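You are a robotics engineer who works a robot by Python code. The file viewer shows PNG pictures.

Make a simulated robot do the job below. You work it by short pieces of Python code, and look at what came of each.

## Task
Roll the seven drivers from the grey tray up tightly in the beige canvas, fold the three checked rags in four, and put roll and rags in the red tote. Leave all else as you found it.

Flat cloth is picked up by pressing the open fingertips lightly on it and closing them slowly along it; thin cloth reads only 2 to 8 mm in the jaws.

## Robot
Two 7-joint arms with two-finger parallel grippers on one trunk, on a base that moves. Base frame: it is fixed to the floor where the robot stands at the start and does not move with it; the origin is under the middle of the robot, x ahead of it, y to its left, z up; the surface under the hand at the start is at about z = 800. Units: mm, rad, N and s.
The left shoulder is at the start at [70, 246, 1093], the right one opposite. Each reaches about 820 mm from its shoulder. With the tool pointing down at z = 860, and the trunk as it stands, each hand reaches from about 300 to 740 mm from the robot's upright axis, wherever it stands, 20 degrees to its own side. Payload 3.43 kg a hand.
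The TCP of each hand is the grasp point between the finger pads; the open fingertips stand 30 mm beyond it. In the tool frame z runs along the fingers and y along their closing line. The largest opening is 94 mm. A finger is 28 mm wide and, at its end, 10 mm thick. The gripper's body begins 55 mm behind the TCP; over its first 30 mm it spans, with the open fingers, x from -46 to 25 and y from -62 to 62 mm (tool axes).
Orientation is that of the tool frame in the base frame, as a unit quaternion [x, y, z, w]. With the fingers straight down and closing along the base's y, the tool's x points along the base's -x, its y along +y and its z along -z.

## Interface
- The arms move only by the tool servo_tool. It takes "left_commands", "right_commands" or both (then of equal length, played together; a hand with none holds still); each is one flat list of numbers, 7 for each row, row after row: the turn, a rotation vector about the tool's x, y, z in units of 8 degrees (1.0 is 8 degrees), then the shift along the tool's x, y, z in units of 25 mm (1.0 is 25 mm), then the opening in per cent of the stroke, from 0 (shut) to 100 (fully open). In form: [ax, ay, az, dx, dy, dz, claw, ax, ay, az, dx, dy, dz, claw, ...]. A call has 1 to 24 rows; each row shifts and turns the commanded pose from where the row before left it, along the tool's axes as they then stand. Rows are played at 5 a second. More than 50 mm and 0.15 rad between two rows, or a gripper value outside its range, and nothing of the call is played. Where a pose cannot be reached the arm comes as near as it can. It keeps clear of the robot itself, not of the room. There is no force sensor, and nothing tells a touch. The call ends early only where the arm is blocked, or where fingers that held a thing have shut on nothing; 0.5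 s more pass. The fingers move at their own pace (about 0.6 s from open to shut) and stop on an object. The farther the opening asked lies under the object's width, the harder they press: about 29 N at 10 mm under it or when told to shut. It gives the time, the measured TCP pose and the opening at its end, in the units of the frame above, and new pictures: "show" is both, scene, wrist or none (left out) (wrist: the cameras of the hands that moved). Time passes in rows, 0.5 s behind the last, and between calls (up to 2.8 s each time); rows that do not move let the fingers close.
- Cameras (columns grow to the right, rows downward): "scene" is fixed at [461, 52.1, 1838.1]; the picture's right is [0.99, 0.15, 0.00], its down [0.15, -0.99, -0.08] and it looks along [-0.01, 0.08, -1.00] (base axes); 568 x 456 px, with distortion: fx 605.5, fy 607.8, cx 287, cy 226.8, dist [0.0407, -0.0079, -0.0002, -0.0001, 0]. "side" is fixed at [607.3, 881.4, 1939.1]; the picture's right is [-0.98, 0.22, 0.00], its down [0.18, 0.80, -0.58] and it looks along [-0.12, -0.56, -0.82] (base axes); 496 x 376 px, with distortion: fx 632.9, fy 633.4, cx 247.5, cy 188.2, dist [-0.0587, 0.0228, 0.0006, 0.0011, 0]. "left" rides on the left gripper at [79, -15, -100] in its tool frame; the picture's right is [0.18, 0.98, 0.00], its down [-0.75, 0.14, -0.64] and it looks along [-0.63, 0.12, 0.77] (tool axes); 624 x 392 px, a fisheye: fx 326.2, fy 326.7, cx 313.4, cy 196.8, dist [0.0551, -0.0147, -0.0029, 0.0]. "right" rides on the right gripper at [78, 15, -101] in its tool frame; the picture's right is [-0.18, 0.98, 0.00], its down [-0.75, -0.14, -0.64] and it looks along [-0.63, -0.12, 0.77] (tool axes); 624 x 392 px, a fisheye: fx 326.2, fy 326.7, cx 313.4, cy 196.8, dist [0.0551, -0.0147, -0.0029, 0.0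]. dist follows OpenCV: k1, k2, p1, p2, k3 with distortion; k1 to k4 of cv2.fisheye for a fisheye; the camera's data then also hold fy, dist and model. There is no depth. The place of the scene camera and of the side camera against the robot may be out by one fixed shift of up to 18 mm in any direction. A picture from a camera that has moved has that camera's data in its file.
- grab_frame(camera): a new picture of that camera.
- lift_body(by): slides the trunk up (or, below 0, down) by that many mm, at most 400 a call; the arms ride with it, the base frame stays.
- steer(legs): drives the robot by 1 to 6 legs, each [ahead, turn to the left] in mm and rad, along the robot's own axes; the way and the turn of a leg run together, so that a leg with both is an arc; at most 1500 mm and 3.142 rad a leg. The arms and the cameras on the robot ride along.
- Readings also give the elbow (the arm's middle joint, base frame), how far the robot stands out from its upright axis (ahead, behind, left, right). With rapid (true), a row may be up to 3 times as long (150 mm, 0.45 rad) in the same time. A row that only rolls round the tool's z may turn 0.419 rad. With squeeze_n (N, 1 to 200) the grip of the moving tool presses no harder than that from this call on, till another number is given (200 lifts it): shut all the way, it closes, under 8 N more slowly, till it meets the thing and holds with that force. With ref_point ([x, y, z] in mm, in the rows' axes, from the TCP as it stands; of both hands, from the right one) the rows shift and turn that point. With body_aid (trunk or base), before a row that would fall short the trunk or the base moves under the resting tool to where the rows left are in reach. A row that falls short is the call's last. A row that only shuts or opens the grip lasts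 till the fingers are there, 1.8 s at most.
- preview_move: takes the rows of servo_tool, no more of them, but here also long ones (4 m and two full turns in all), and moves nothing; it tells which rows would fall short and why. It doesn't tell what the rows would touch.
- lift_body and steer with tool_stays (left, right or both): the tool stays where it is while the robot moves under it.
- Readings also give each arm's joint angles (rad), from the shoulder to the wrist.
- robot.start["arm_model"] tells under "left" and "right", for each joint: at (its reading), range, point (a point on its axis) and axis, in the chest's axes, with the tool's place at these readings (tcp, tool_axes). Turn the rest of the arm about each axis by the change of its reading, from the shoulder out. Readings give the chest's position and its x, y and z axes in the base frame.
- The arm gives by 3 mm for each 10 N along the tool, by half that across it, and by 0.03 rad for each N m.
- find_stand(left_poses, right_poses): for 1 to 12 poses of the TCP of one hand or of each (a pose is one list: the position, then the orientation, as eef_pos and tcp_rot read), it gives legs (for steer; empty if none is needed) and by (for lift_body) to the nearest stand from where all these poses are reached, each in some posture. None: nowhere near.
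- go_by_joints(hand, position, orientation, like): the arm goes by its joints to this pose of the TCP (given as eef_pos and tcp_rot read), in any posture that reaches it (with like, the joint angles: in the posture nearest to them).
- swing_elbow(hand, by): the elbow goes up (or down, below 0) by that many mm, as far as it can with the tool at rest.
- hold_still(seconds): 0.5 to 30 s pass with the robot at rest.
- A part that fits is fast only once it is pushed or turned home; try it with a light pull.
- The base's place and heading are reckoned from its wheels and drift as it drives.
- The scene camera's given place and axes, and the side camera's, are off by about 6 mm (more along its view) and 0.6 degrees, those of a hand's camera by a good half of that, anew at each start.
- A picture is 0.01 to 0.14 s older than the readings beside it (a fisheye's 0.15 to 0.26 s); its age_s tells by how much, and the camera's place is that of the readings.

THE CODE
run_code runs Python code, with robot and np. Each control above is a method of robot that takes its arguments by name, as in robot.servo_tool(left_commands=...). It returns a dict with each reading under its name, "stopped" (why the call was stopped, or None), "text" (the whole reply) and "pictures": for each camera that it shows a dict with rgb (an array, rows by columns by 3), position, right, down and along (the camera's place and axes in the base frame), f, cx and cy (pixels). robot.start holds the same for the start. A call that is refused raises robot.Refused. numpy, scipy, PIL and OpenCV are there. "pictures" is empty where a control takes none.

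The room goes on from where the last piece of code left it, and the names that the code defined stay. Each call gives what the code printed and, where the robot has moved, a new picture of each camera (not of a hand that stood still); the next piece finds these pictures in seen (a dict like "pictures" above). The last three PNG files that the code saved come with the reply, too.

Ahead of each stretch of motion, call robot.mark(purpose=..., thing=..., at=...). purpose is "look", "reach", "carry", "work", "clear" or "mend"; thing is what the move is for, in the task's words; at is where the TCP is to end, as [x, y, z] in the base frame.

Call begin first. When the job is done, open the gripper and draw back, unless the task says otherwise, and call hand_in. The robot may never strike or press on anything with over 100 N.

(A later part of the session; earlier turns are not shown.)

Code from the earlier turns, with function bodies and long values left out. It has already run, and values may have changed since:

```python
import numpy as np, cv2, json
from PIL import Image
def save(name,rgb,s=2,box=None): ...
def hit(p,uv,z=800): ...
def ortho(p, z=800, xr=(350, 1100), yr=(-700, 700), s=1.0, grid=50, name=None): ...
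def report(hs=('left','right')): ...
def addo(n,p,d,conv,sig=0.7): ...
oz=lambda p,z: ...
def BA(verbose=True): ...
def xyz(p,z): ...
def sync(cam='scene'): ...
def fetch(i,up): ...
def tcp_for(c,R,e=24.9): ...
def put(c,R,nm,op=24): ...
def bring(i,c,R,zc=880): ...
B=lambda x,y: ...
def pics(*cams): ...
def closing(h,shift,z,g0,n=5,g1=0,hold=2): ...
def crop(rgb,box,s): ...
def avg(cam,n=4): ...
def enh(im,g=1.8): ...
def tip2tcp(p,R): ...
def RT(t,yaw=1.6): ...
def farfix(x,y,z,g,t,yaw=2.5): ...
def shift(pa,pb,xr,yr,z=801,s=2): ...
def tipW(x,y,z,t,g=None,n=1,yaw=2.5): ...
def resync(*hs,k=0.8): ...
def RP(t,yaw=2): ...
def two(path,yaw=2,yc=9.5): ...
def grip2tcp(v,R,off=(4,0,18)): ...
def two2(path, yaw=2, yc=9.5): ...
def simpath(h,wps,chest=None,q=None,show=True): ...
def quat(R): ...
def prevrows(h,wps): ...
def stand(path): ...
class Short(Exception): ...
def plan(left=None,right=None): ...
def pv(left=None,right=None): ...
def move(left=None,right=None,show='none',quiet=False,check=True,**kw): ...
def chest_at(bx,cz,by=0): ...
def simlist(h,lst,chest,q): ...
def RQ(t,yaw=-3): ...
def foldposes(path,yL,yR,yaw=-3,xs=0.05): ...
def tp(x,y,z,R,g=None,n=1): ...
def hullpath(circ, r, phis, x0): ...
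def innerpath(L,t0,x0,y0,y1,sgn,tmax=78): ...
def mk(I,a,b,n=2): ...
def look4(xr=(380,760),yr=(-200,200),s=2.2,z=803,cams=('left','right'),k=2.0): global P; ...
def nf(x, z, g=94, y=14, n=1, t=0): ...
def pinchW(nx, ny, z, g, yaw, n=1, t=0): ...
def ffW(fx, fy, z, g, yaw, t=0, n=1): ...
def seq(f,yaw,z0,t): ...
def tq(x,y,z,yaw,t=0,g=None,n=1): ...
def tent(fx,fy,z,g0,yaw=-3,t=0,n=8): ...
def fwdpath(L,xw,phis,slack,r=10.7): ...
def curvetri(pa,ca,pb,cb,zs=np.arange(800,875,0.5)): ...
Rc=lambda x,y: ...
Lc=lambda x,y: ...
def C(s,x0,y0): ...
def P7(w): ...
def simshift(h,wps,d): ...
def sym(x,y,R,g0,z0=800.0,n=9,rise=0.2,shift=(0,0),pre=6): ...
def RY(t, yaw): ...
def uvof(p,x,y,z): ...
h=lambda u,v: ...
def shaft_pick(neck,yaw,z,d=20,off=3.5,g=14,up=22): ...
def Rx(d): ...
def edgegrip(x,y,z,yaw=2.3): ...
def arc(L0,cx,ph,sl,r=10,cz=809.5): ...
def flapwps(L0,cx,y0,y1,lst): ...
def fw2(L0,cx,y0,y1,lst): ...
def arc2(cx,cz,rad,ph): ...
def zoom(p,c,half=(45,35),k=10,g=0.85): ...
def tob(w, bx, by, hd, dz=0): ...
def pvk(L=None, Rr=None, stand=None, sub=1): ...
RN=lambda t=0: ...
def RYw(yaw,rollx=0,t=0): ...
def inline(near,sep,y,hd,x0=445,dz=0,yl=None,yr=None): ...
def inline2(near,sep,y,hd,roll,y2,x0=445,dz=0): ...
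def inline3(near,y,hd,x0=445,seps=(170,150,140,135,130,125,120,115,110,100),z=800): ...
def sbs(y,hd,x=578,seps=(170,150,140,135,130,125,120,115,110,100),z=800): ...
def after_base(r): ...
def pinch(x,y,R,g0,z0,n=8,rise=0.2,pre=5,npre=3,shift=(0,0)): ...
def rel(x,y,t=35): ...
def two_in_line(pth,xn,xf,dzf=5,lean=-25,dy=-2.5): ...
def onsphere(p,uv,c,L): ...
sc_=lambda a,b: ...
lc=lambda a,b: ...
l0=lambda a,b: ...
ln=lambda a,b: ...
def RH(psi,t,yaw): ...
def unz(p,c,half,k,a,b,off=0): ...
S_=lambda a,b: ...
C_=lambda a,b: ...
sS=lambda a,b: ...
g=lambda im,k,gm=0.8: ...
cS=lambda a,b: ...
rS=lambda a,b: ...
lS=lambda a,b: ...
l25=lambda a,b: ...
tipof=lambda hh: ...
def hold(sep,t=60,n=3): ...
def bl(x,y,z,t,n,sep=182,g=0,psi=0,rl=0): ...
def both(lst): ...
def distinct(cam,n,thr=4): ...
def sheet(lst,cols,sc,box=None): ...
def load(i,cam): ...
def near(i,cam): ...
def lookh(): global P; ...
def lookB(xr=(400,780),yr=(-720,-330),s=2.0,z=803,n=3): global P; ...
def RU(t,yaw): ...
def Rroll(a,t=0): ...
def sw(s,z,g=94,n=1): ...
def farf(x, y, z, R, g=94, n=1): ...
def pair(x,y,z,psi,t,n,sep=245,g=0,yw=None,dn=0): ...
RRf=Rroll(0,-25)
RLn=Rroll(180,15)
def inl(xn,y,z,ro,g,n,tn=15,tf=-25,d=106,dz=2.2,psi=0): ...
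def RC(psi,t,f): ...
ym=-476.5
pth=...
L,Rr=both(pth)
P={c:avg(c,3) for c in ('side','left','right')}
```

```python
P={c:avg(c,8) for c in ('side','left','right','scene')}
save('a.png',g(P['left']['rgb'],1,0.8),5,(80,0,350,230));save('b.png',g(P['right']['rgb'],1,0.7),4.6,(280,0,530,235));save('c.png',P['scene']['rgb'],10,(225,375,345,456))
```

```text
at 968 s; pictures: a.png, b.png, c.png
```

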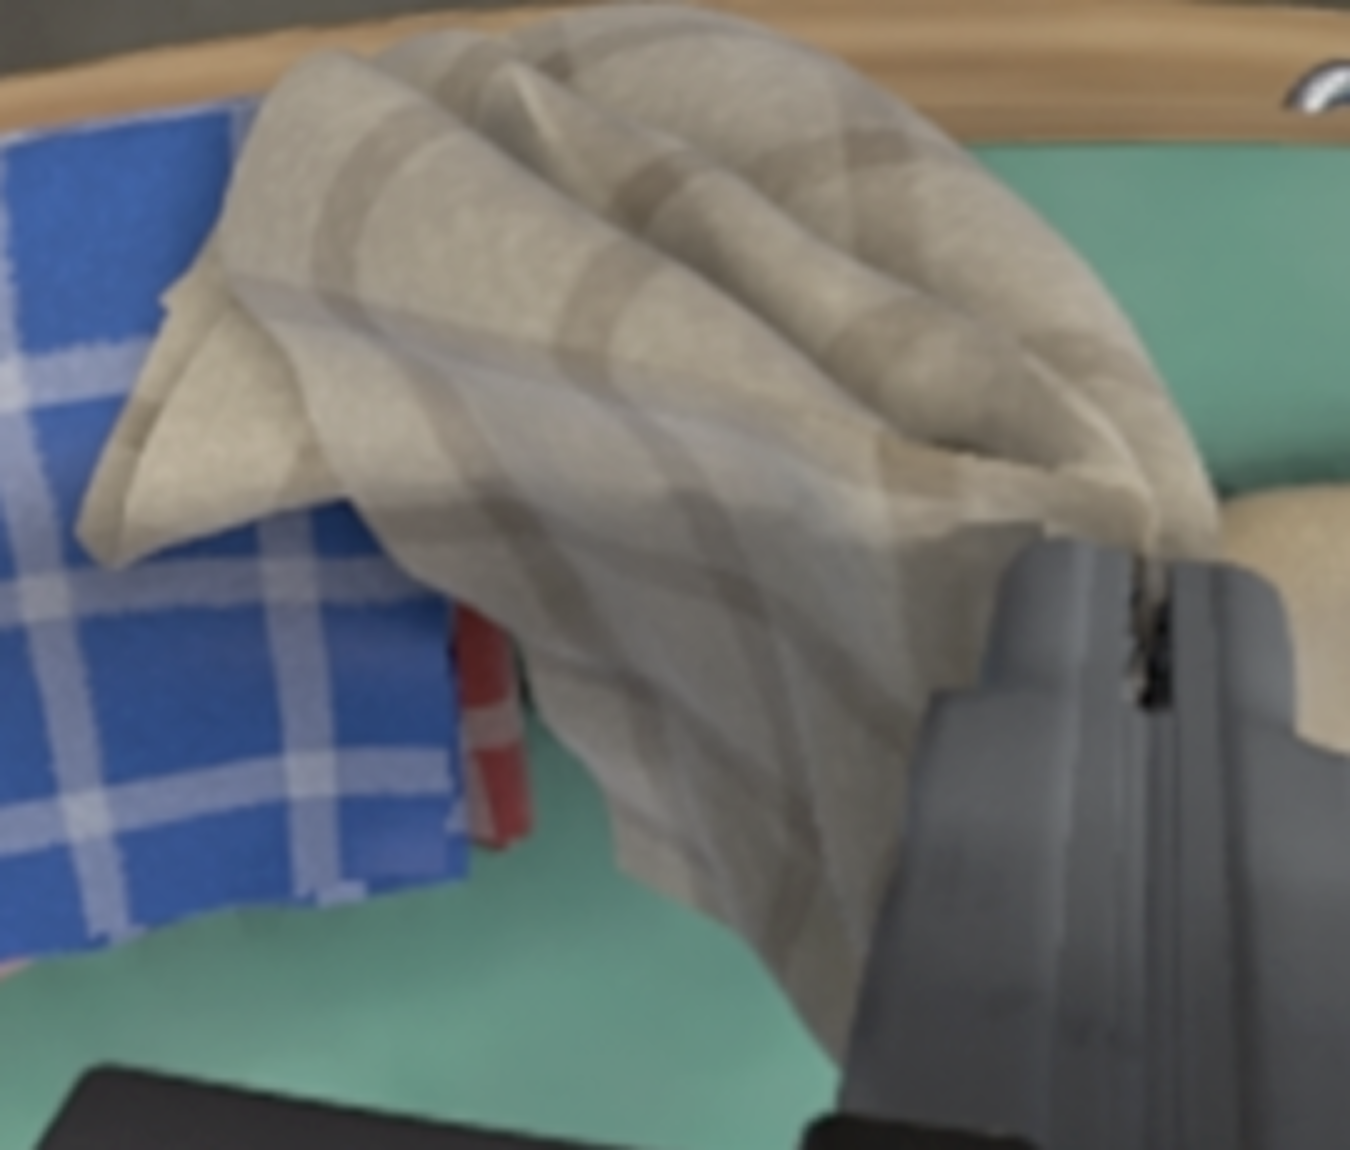

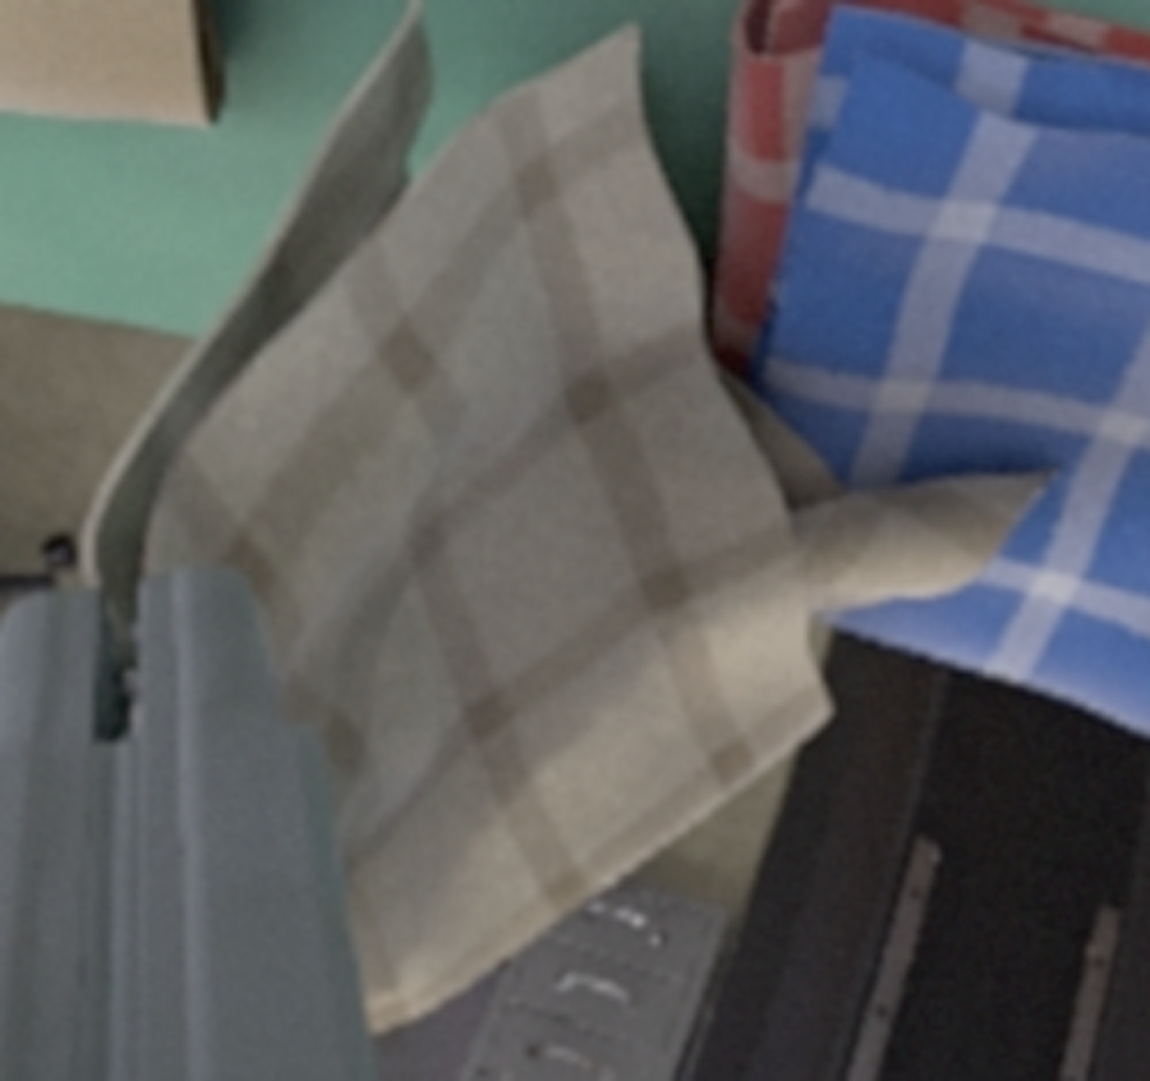

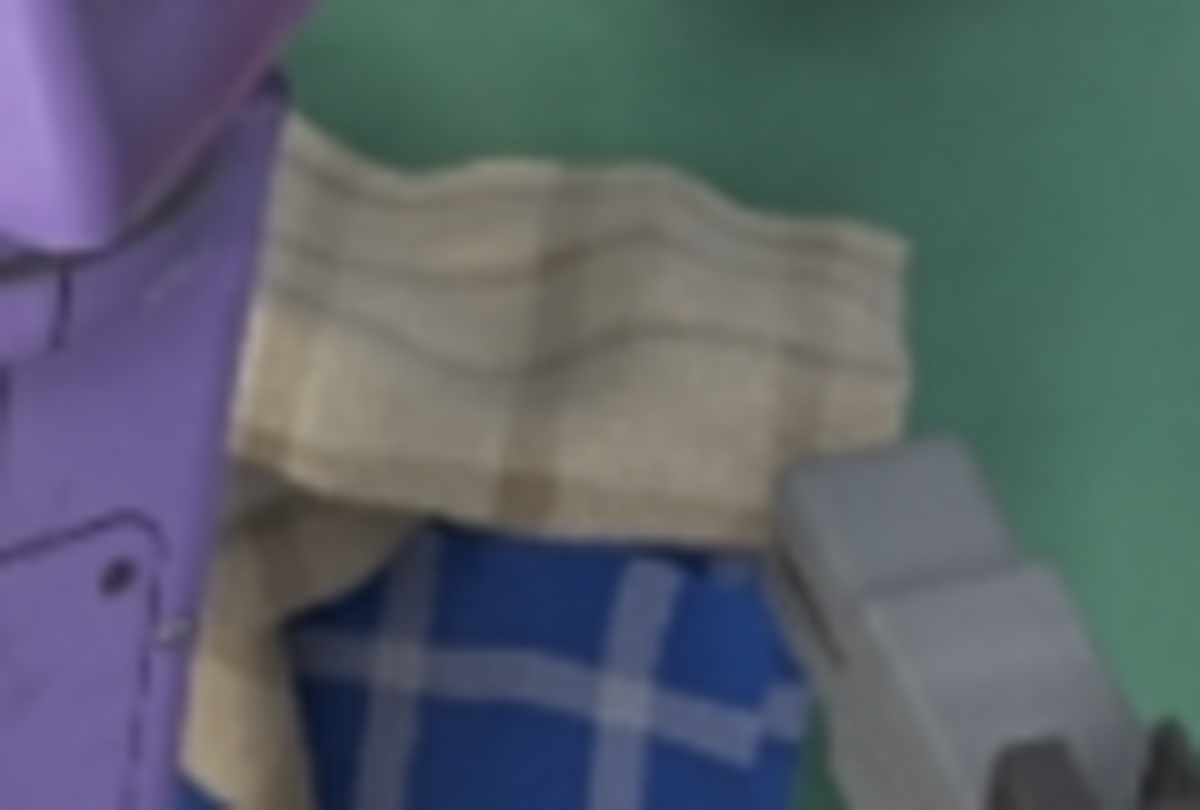

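```python
robot.mark(purpose='mend',thing='cream checked rag',at=[548,-486,843])
pth=[inl(424,-150,1000,27,0,3,2,d=108),inl(440,-190,1050,20,0,3,4,d=108),inl(500,-290,1050,12,0,4,8,d=108),inl(545,-345,1000,12,0,4,10,d=108),inl(548,-352,940,15,0,4,10,d=108),
     inl(548,-380,916,17,0,3,10,d=108),inl(548,-415,875,19,0,3,10,d=108),inl(548,-450,838,20,0,3,10,d=108),inl(548,-476,817,20,0,3,10,d=108)]
L,Rr=both(pth);print(pv(L,Rr));q=simpath('left',L[-4:]);q=simpath('right',Rr[-6:])
```

```text
left hand would fall short: row 24 (row 24: the arm would meet the robot's body; short by 4.0 mm and 0.0 rad; no clear posture reaches the last pose from here; it does with the base 100.0 mm ahead and 0.0 to the left; it does with the tool turned by [0.0, -0.244, -0.087] rad about the base axes; with body_aid the robot looks for a place from which the rows are in reach)
left [ 543. -389.  944.] err 0.0 0.000 [ 1.86 -0.02  1.3   1.55 -0.84 -1.93  2.11] elbow [ 452. -122. 1202.] wrist [ 510. -443. 1123.]
left [ 543. -425.  903.] err 0.0 0.000 [ 1.77 -0.18  1.25  1.37 -0.88 -1.92  2.1 ] elbow [ 450. -168. 1172.] wrist [ 510. -486. 1080.]
left [ 543. -460.  866.] err 0.0 0.000 [ 1.65 -0.34  1.22  1.16 -0.94 -1.93  2.06] elbow [ 438. -211. 1138.] wrist [ 510. -524. 1042.]
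left [ 543. -486.  845.] err 0.3 0.000 [ 1.31 -0.4   1.52  0.98 -1.24 -2.23  2.14] elbow [ 420. -229. 1059.] wrist [ 510. -550. 1021.]
right [ 666. -351. 1029.] err 0.0 0.000 [ 1.81  0.05  1.28  0.73  1.56  2.25 -0.15] elbow [ 463. -567. 1188.] wrist [ 746. -386. 1197.]
right [ 669. -359.  968.] err 0.2 0.000 [ 1.69  0.12  1.32  0.81  1.59  2.08 -0.09] elbow [ 469. -588. 1155.] wrist [ 749. -404. 1135.]
right [ 669. -388.  944.] err 0.0 0.000 [ 1.65  0.23  1.33  0.9   1.6   2.01 -0.09] elbow [ 468. -618. 1144.] wrist [ 749. -438. 1109.]
right [ 669. -424.  903.] err 0.0 0.000 [ 1.58  0.33  1.33  0.95  1.6   1.93 -0.13] elbow [ 463. -647. 1123.] wrist [ 749. -480. 1066.]
right [ 669. -459.  866.] err 0.0 0.000 [ 1.52  0.4   1.32  0.95  1.6   1.88 -0.19] elbow [ 458. -666. 1106.] wrist [ 749. -518. 1028.]
right [ 669. -485.  845.] err 0.0 0.000 [ 1.49  0.43  1.3   0.94  1.6   1.87 -0.24] elbow [ 454. -676. 1097.] wrist [ 749. -544. 1007.]
at 968 s; pictures: scene, side
```

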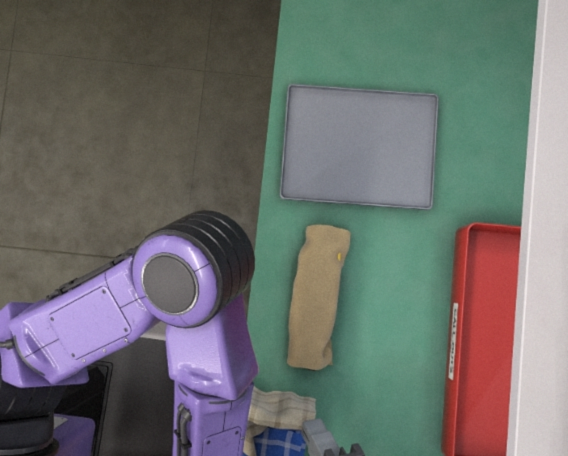

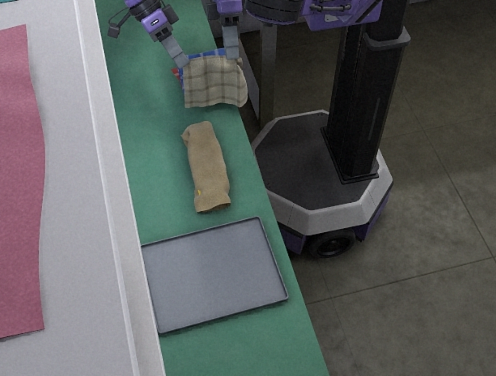

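```python
pth=[inl(424,-150,1000,27,0,3,4,-22,d=108),inl(428,-195,1050,18,0,3,8,-16,d=108),inl(440,-330,1050,10,0,5,14,-11,d=108),inl(455,-385,1020,6,0,3,15,-10,d=108),inl(490,-385,972,6,0,3,14,-14,d=108),inl(545,-356,942,10,0,4,11,-22,d=108),
     inl(548,-378,917,12,0,3,10,d=108),inl(548,-412,876,13,0,3,10,d=108),inl(548,-446,838,12,0,3,10,d=108),inl(548,-472,816,10,0,3,10,d=108)]
L,Rr=both(pth);print(pv(L,Rr));q=simpath('left',L);q=simpath('right',Rr)
```

```text
every row is in reach
left [ 422. -164. 1027.] err 0.0 0.000 [ 2.34  0.67  1.16  2.37 -0.45 -2.12  2.21] elbow [ 355.   69. 1288.] wrist [ 409. -250. 1196.]
left [ 424. -204. 1078.] err 0.0 0.000 [ 2.39  0.66  1.32  2.3  -0.37 -2.07  2.16] elbow [ 343.   66. 1302.] wrist [ 397. -262. 1257.]
left [ 433. -335. 1079.] err 0.0 0.000 [ 2.3   0.28  1.45  2.06 -0.53 -1.87  2.25] elbow [ 387.  -36. 1316.] wrist [ 387. -367. 1260.]
left [ 447. -388. 1049.] err 0.0 0.000 [ 2.2   0.14  1.44  1.95 -0.69 -1.77  2.26] elbow [ 409.  -78. 1296.] wrist [ 398. -407. 1231.]
left [ 483. -388. 1001.] err 0.0 0.000 [ 2.07  0.13  1.36  1.89 -0.84 -1.71  2.19] elbow [ 430.  -81. 1262.] wrist [ 437. -407. 1184.]
left [ 539. -361.  971.] err 0.0 0.000 [ 1.98  0.15  1.28  1.74 -0.87 -1.76  2.04] elbow [ 443.  -73. 1233.] wrist [ 503. -394. 1155.]
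left [ 543. -384.  946.] err 0.0 0.000 [ 1.92  0.04  1.26  1.63 -0.87 -1.76  2.03] elbow [ 449. -105. 1218.] wrist [ 510. -423. 1129.]
left [ 543. -419.  905.] err 0.0 0.000 [ 1.83 -0.11  1.22  1.48 -0.92 -1.73  2.04] elbow [ 451. -147. 1190.] wrist [ 510. -461. 1087.]
left [ 543. -452.  867.] err 0.0 0.000 [ 1.73 -0.23  1.19  1.33 -0.99 -1.69  2.01] elbow [ 448. -180. 1159.] wrist [ 510. -491. 1050.]
left [ 543. -477.  845.] err 0.0 0.000 [ 1.65 -0.3   1.19  1.22 -1.05 -1.65  1.98] elbow [ 443. -199. 1138.] wrist [ 510. -510. 1029.]
right [ 543. -163. 1027.] err 0.0 0.000 [ 1.66 -0.03  1.62  1.15  1.68  1.65  0.58] elbow [ 466. -542. 1155.] wrist [ 614. -243. 1184.]
right [ 544. -204. 1080.] err 0.0 0.000 [1.85 0.04 1.59 1.24 1.63 1.8  0.63] elbow [ 458. -563. 1207.] wrist [ 597. -260. 1253.]
right [ 554. -335. 1081.] err 0.0 0.000 [1.95 0.4  1.5  1.57 1.56 1.89 0.57] elbow [ 439. -665. 1229.] wrist [ 590. -368. 1265.]
right [ 568. -388. 1052.] err 0.0 0.000 [1.96 0.51 1.41 1.64 1.5  1.91 0.49] elbow [ 430. -696. 1223.] wrist [ 601. -408. 1238.]
right [ 605. -388. 1003.] err 0.0 0.000 [1.86 0.42 1.35 1.45 1.5  1.89 0.37] elbow [ 446. -673. 1199.] wrist [ 651. -407. 1187.]
right [ 664. -361.  972.] err 0.1 0.000 [1.74 0.14 1.29 0.89 1.56 2.04 0.01] elbow [ 467. -592. 1168.] wrist [ 735. -391. 1145.]
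right [ 669. -384.  946.] err 0.0 0.000 [ 1.69  0.17  1.27  0.85  1.58  2.05 -0.09] elbow [ 469. -601. 1151.] wrist [ 749. -419. 1114.]
right [ 669. -418.  905.] err 0.0 0.000 [ 1.62  0.26  1.26  0.92  1.58  1.97 -0.1 ] elbow [ 467. -628. 1133.] wrist [ 749. -457. 1073.]
right [ 669. -452.  867.] err 0.3 0.000 [ 1.57  0.32  1.24  0.93  1.56  1.92 -0.13] elbow [ 464. -645. 1117.] wrist [ 749. -487. 1035.]
right [ 669. -477.  845.] err 0.3 0.000 [ 1.55  0.35  1.21  0.92  1.54  1.9  -0.15] elbow [ 461. -652. 1110.] wrist [ 749. -507. 1015.]
at 968 s; pictures: scene, side
```

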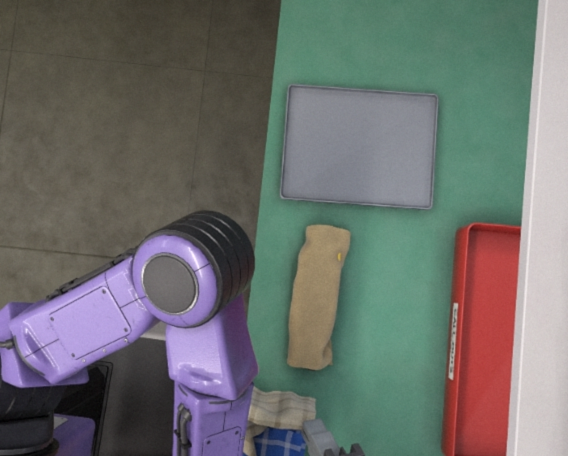

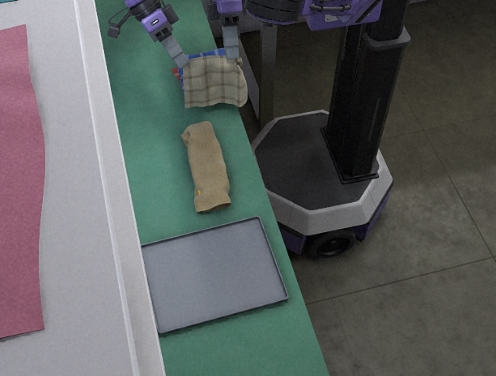

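```python
robot.mark(purpose='mend',thing='cream checked rag',at=[541,-371,972])
pth=[inl(424,-150,1000,27,0,3,4,-22,d=108),inl(428,-195,1050,18,0,3,8,-16,d=108),inl(440,-330,1050,10,0,5,14,-11,d=108),inl(455,-395,1020,6,0,3,15,-10,d=108),inl(490,-395,972,6,0,3,14,-14,d=108),inl(547,-366,943,10,0,4,11,-22,d=108)]
L,Rr=both(pth)
move(left=L,right=Rr)
P={c:avg(c,3) for c in ('side','left','right')}
save('a.png',P['side']['rgb'],8,(110,0,260,110))
```

```text
rows 21 t 972.8
left pos [ 541.3 -371.3  971.4] err [ 0.  -0.2 -0.6] angerr 0.003 gap 1.9 q [1.967, 0.119, 1.293, 1.705, -0.862, -1.765, 2.035] elbow [444.0, -82.0, 1231.0]
right pos [ 665.8 -370.8  972.1] err [-0.4  0.  -0.5] angerr 0.003 gap 2.2 q [1.744, 0.162, 1.283, 0.906, 1.56, 2.042, -0.007] elbow [467.0, -599.0, 1168.0]
at 974 s; pictures: scene, right, left, side, a.png
```

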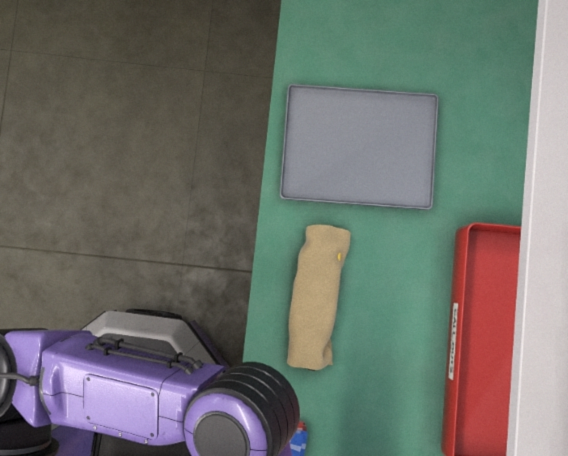

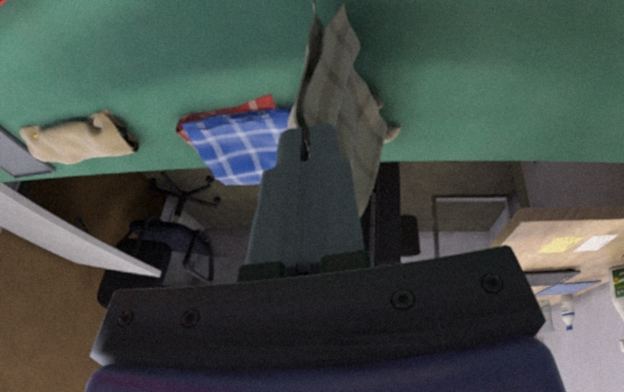

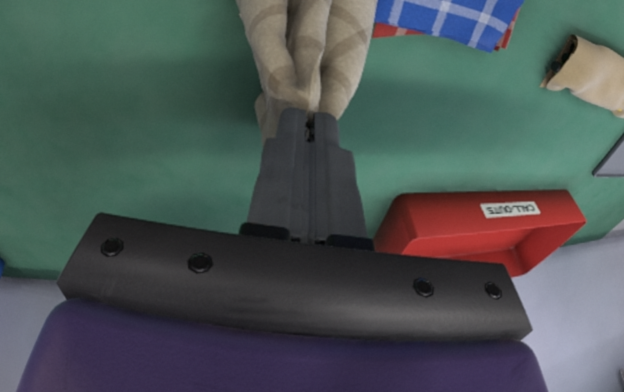

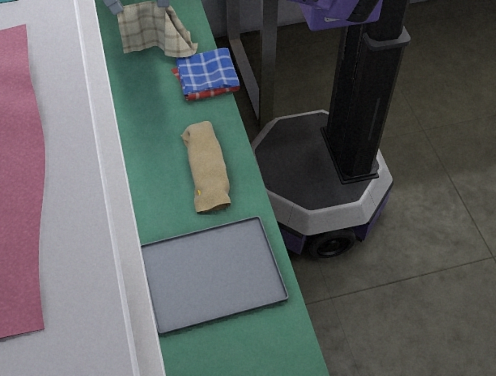

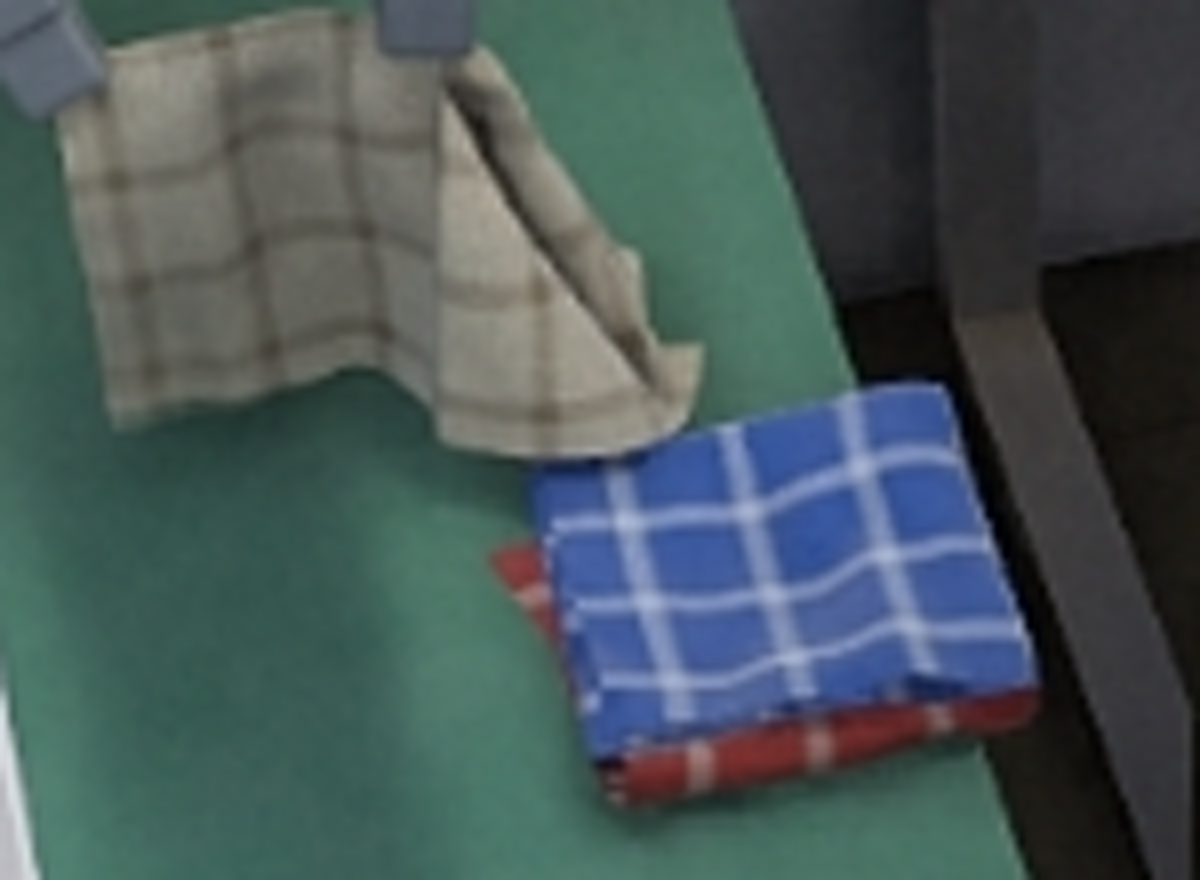

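```python
robot.mark(purpose='mend',thing='cream checked rag',at=[543,-480,845])
pth=[inl(550,-386,918,12,0,3,10,d=108),inl(552,-418,876,13,0,3,10,d=108),inl(552,-452,838,12,0,3,10,d=108),inl(552,-478,815,10,0,3,10,d=108),
     inl(552,-478,813,10,10,1,10,d=108),inl(552,-484,813,9,18,2,10,d=108),inl(552,-494,816,5,26,2,10,d=108),inl(550,-492,850,2,34,2,10,d=112)]
L,Rr=both(pth)
L+=[tp(540,-440,900,Rroll(165,8),44,4),tp(535,-330,935,Rroll(130,4),48,6),tp(540,-270,940,Rroll(100,2),48,5)]
Rr+=[tp(668,-485,880,Rroll(-18,-18),44,4),tp(650,-460,895,Rroll(-58,-8),48,6),tp(635,-440,895,Rroll(-88,0),48,5)]
print(pv(L,Rr))
move(left=L,right=Rr);resync('left','right',k=1)
lookB((400,720),(-560,-290),2.6,z=805,n=4)
```

```text
every row is in reach
rows 34 t 981.8
left pos [ 539.3 -270.1  969.4] err [ 0.3 -0.1 -0.6] angerr 0.003 gap 47.0 q [1.677, 0.592, 1.557, 1.943, -0.888, -1.915, 0.559] elbow [426.0, 49.0, 1153.1]
right pos [ 635.  -439.8  924.2] err [ 0.   0.2 -0.8] angerr 0.004 gap 47.2 q [1.745, 0.553, 1.319, 1.604, 1.201, 1.688, 2.059] elbow [440.0, -709.0, 1164.0]
at 982 s; pictures: scene, right, left, side, c.png
```

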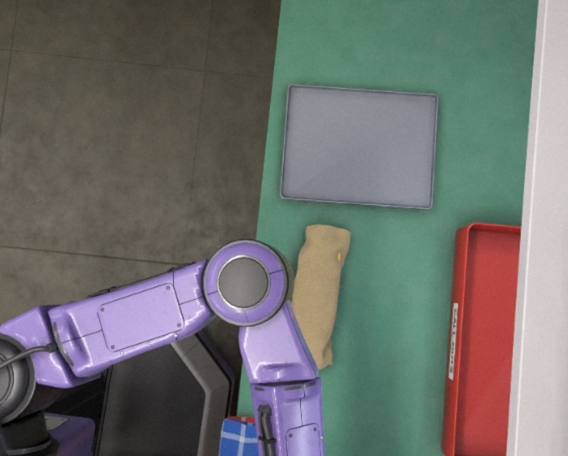

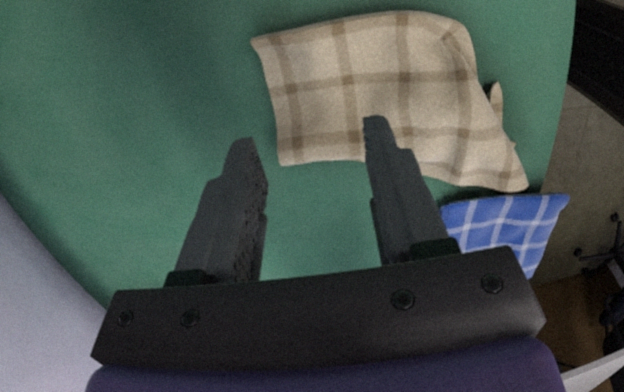

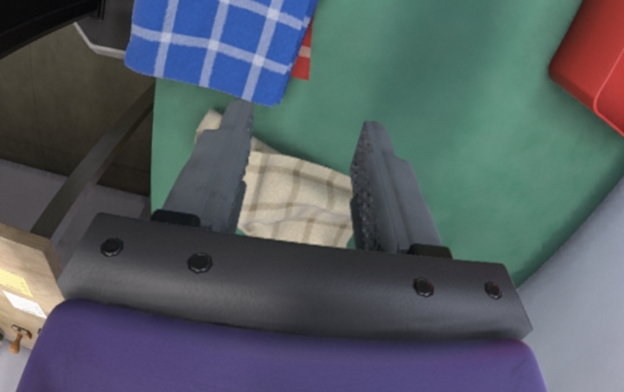

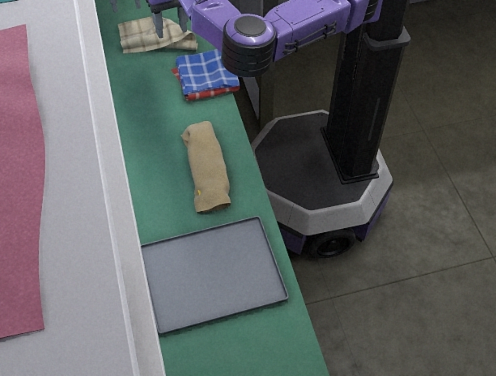

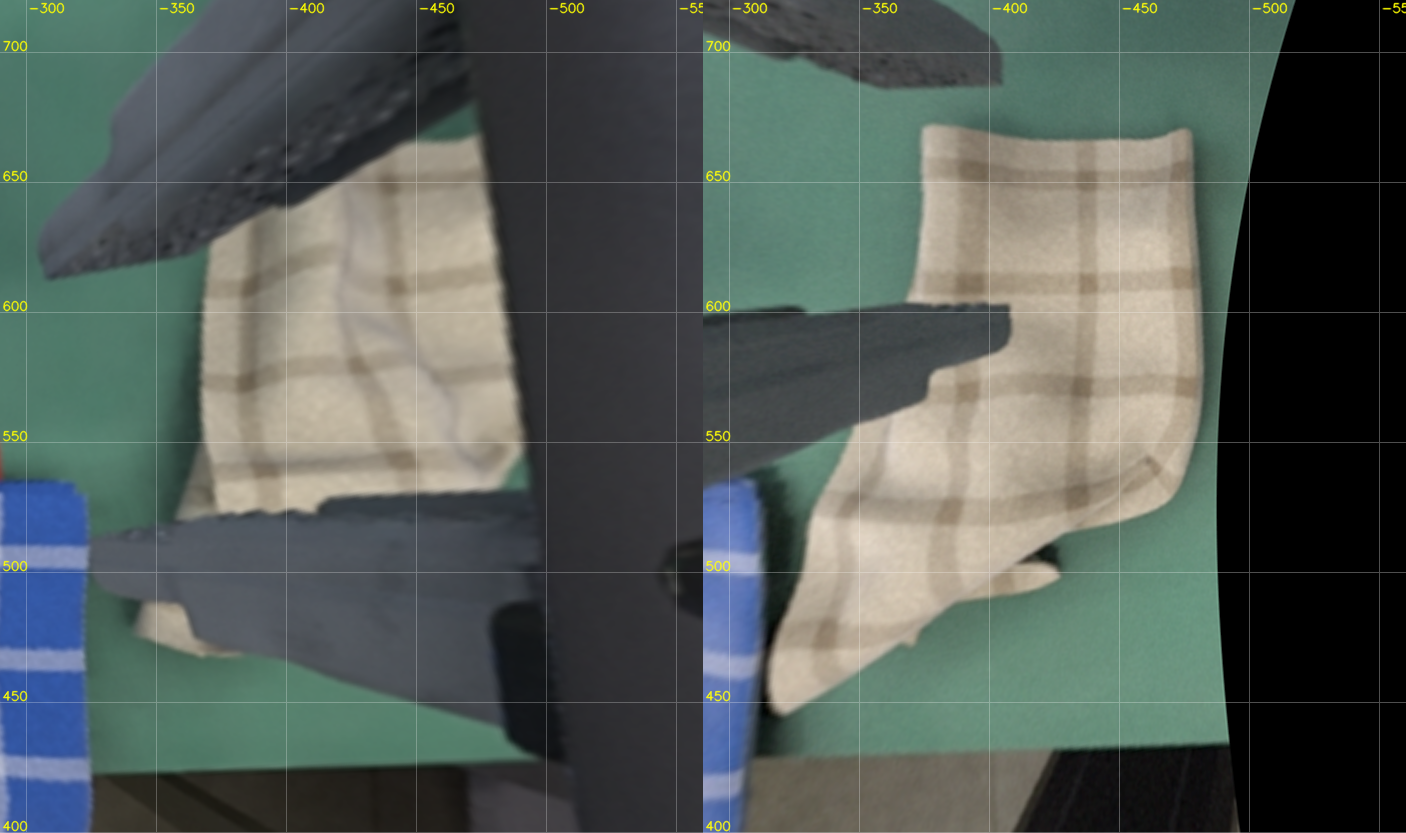

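```python
RUr=RU(0,0)
robot.mark(purpose='mend',thing='cream checked rag',at=[636,-386,831])
Rr=[tp(636,-395,850,RUr,48,3),tp(636,-387,822,RUr,48,2)]+pinch(636,-386.5,RUr,48,799.4,n=8,rise=0.2,pre=7,npre=2)
L=[tp(560,-235,945,Rroll(95,0),48,5)]
try: move(left=L,right=Rr)
except Short as e: print(e)
P['right']=avg('right',3);P['left']=avg('left',3)
Image.fromarray(np.vstack([g(P['right']['rgb'][0:230,60:580],1,0.8),g(P['left']['rgb'][50:280,40:560],1,0.8)])).resize((1248,1104),Image.BICUBIC).save('c.png')
```

```text
rows 19 t 988.3
left pos [ 560.1 -235.   975.2] err [0.1 0.  0.2] angerr 0.004 gap 47.0 q [1.655, 0.665, 1.588, 1.885, -0.834, -1.977, 0.377] elbow [416.0, 67.0, 1147.0]
right pos [ 636.8 -384.8  836.4] err [0.8 1.7 5.8] angerr 0.009 gap 6.7 q [1.559, 0.368, 1.304, 1.447, 1.141, 1.536, 2.206] elbow [460.0, -658.0, 1115.0]
at 988 s; pictures: scene, right, left, side, c.png
```

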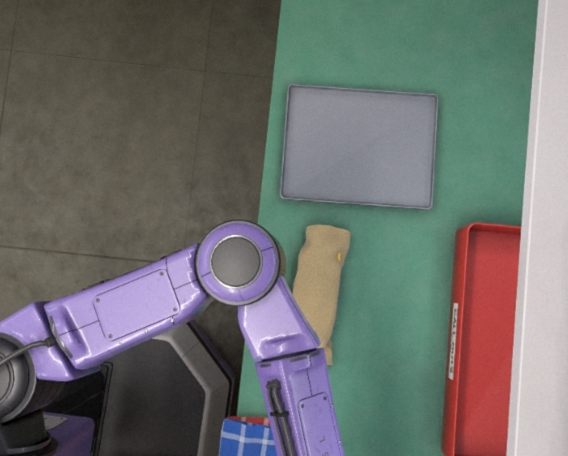

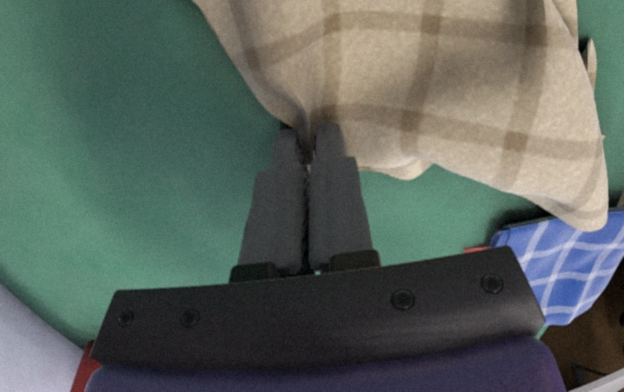

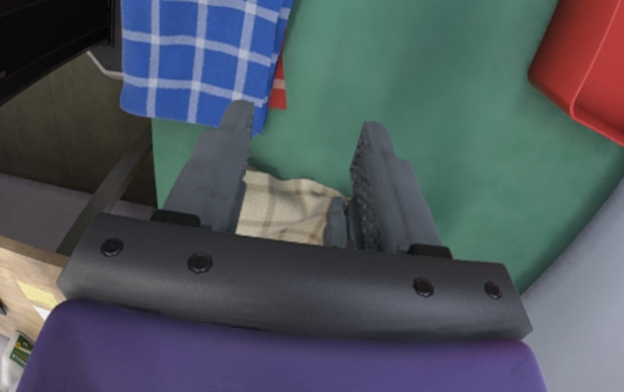

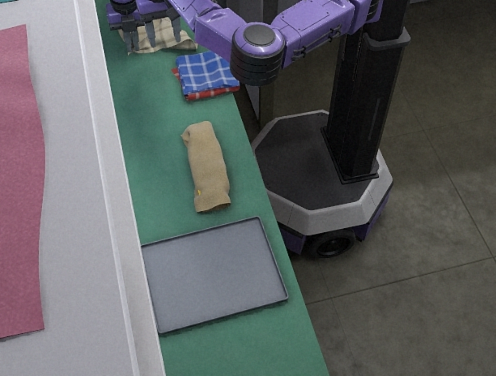

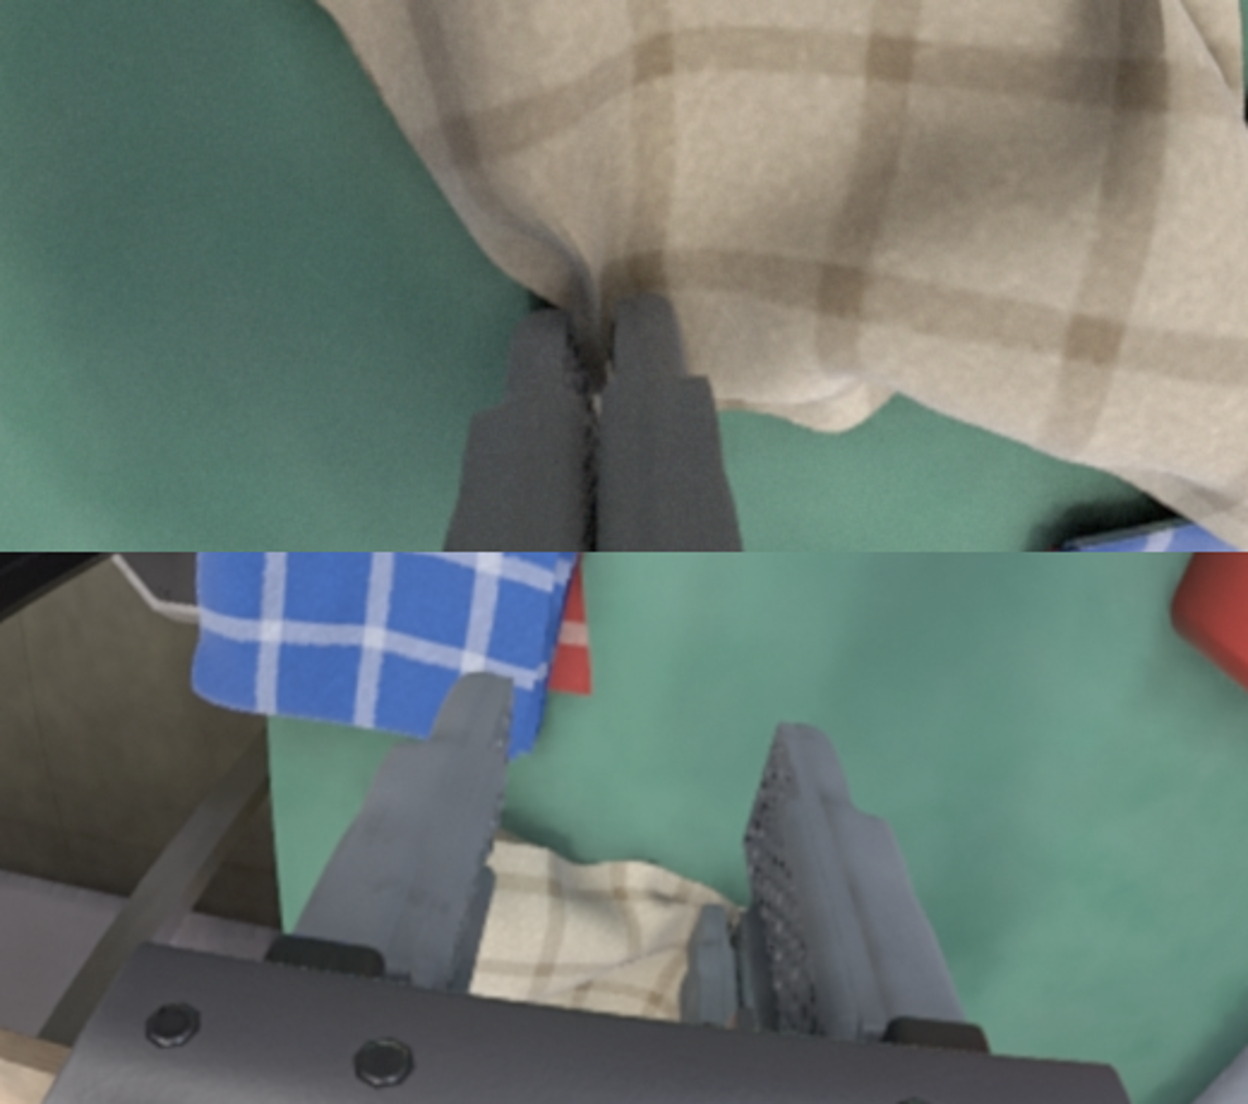

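```python
robot.mark(purpose='mend',thing='cream checked rag',at=[635,-480,950])
Rr=[tp(636,-387,815,RUr,0,2),tp(636,-410,870,Rroll(-70),0,4),tp(636,-480,922,Rroll(-25),0,7)]
move(right=Rr)
P={c:avg(c,3) for c in ('side','left','right')}
save('a.png',P['side']['rgb'],9,(100,0,220,80))
Image.fromarray(np.vstack([g(P['right']['rgb'][0:230,60:580],1,0.8),g(P['left']['rgb'][50:280,40:560],1,0.8)])).resize((1248,1104),Image.BICUBIC).save('c.png')
```

```text
rows 13 t 991.5
right pos [ 636.4 -480.1  952.6] err [ 0.4 -0.1  0.6] angerr 0.002 gap 3.2 q [1.881, 0.644, 1.223, 1.646, 1.302, 1.679, 0.874] elbow [421.0, -732.9, 1192.0]
at 992 s; pictures: scene, right, side, a.png, c.png
```

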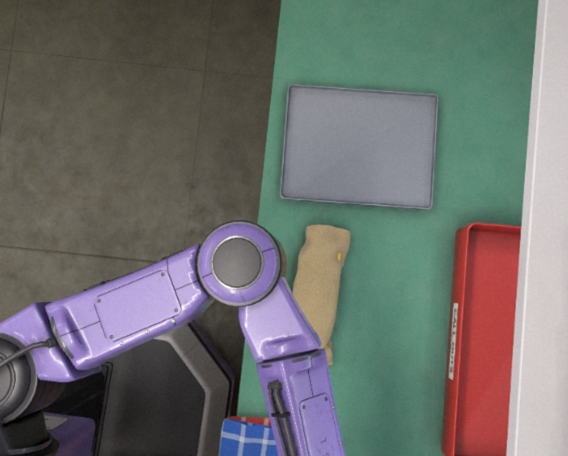

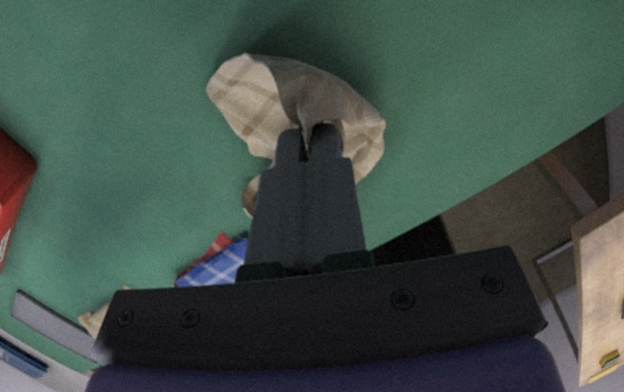

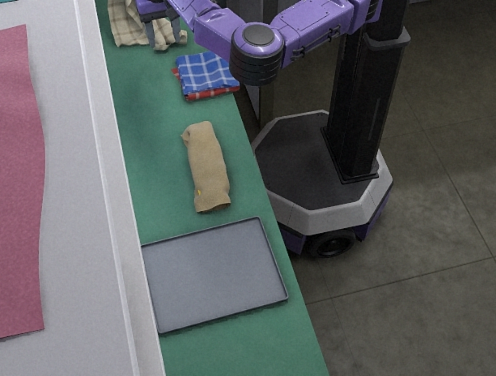

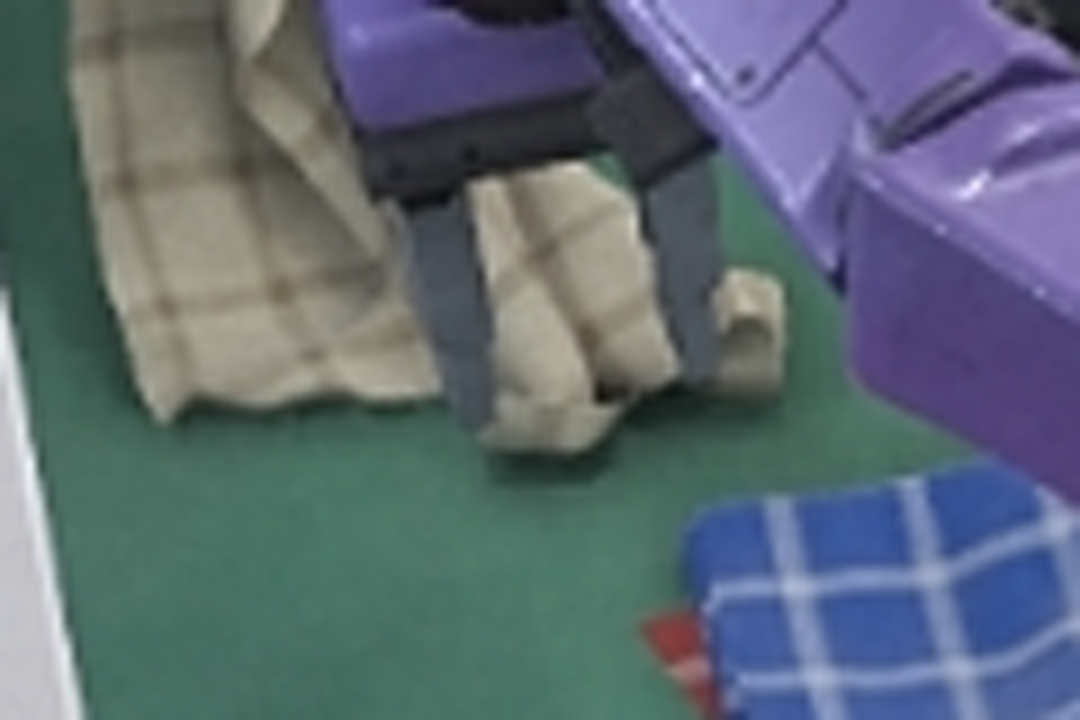

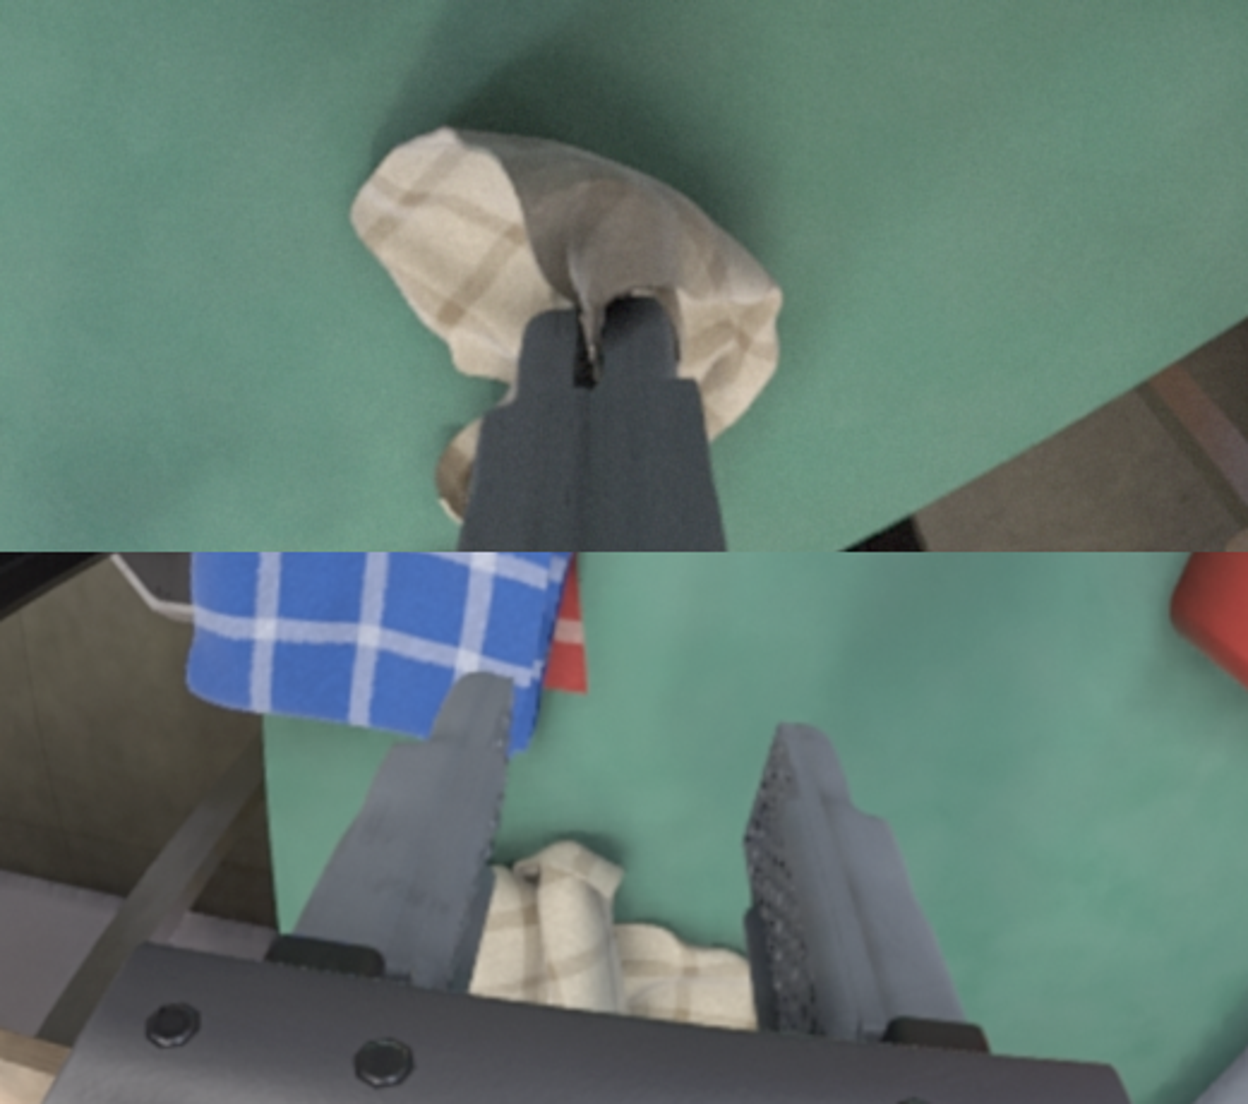

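```python
P={c:avg(c,3) for c in ('scene','side','left','right')}
Image.fromarray(np.hstack([ortho(P['scene'],803,(380,800),(-700,-150),1.6,grid=50),ortho(P['side'],803,(380,800),(-700,-150),1.6,grid=50)])).save('a.png')
save('l.png',P['left']['rgb'],2);save('r.png',P['right']['rgb'],2)
report()
print(tipof('left'),tipof('right'))
```

```text
left pos [ 561.3 -235.4  974.7] err [ 1.3 -0.4 -0.3] angerr 0.004 gap 47.0 q [1.655, 0.665, 1.588, 1.885, -0.834, -1.977, 0.377] elbow [416.0, 67.0, 1147.0]
right pos [ 636.4 -480.1  952.6] err [ 0.4 -0.1  0.6] angerr 0.002 gap 3.2 q [1.881, 0.644, 1.223, 1.646, 1.302, 1.679, 0.874] elbow [421.0, -732.9, 1192.0]
[ 561.21523246 -235.40365946  944.70011998] [ 636.34142422 -480.08710973  922.60005995]
at 992 s; pictures: a.png, l.png, r.png
```

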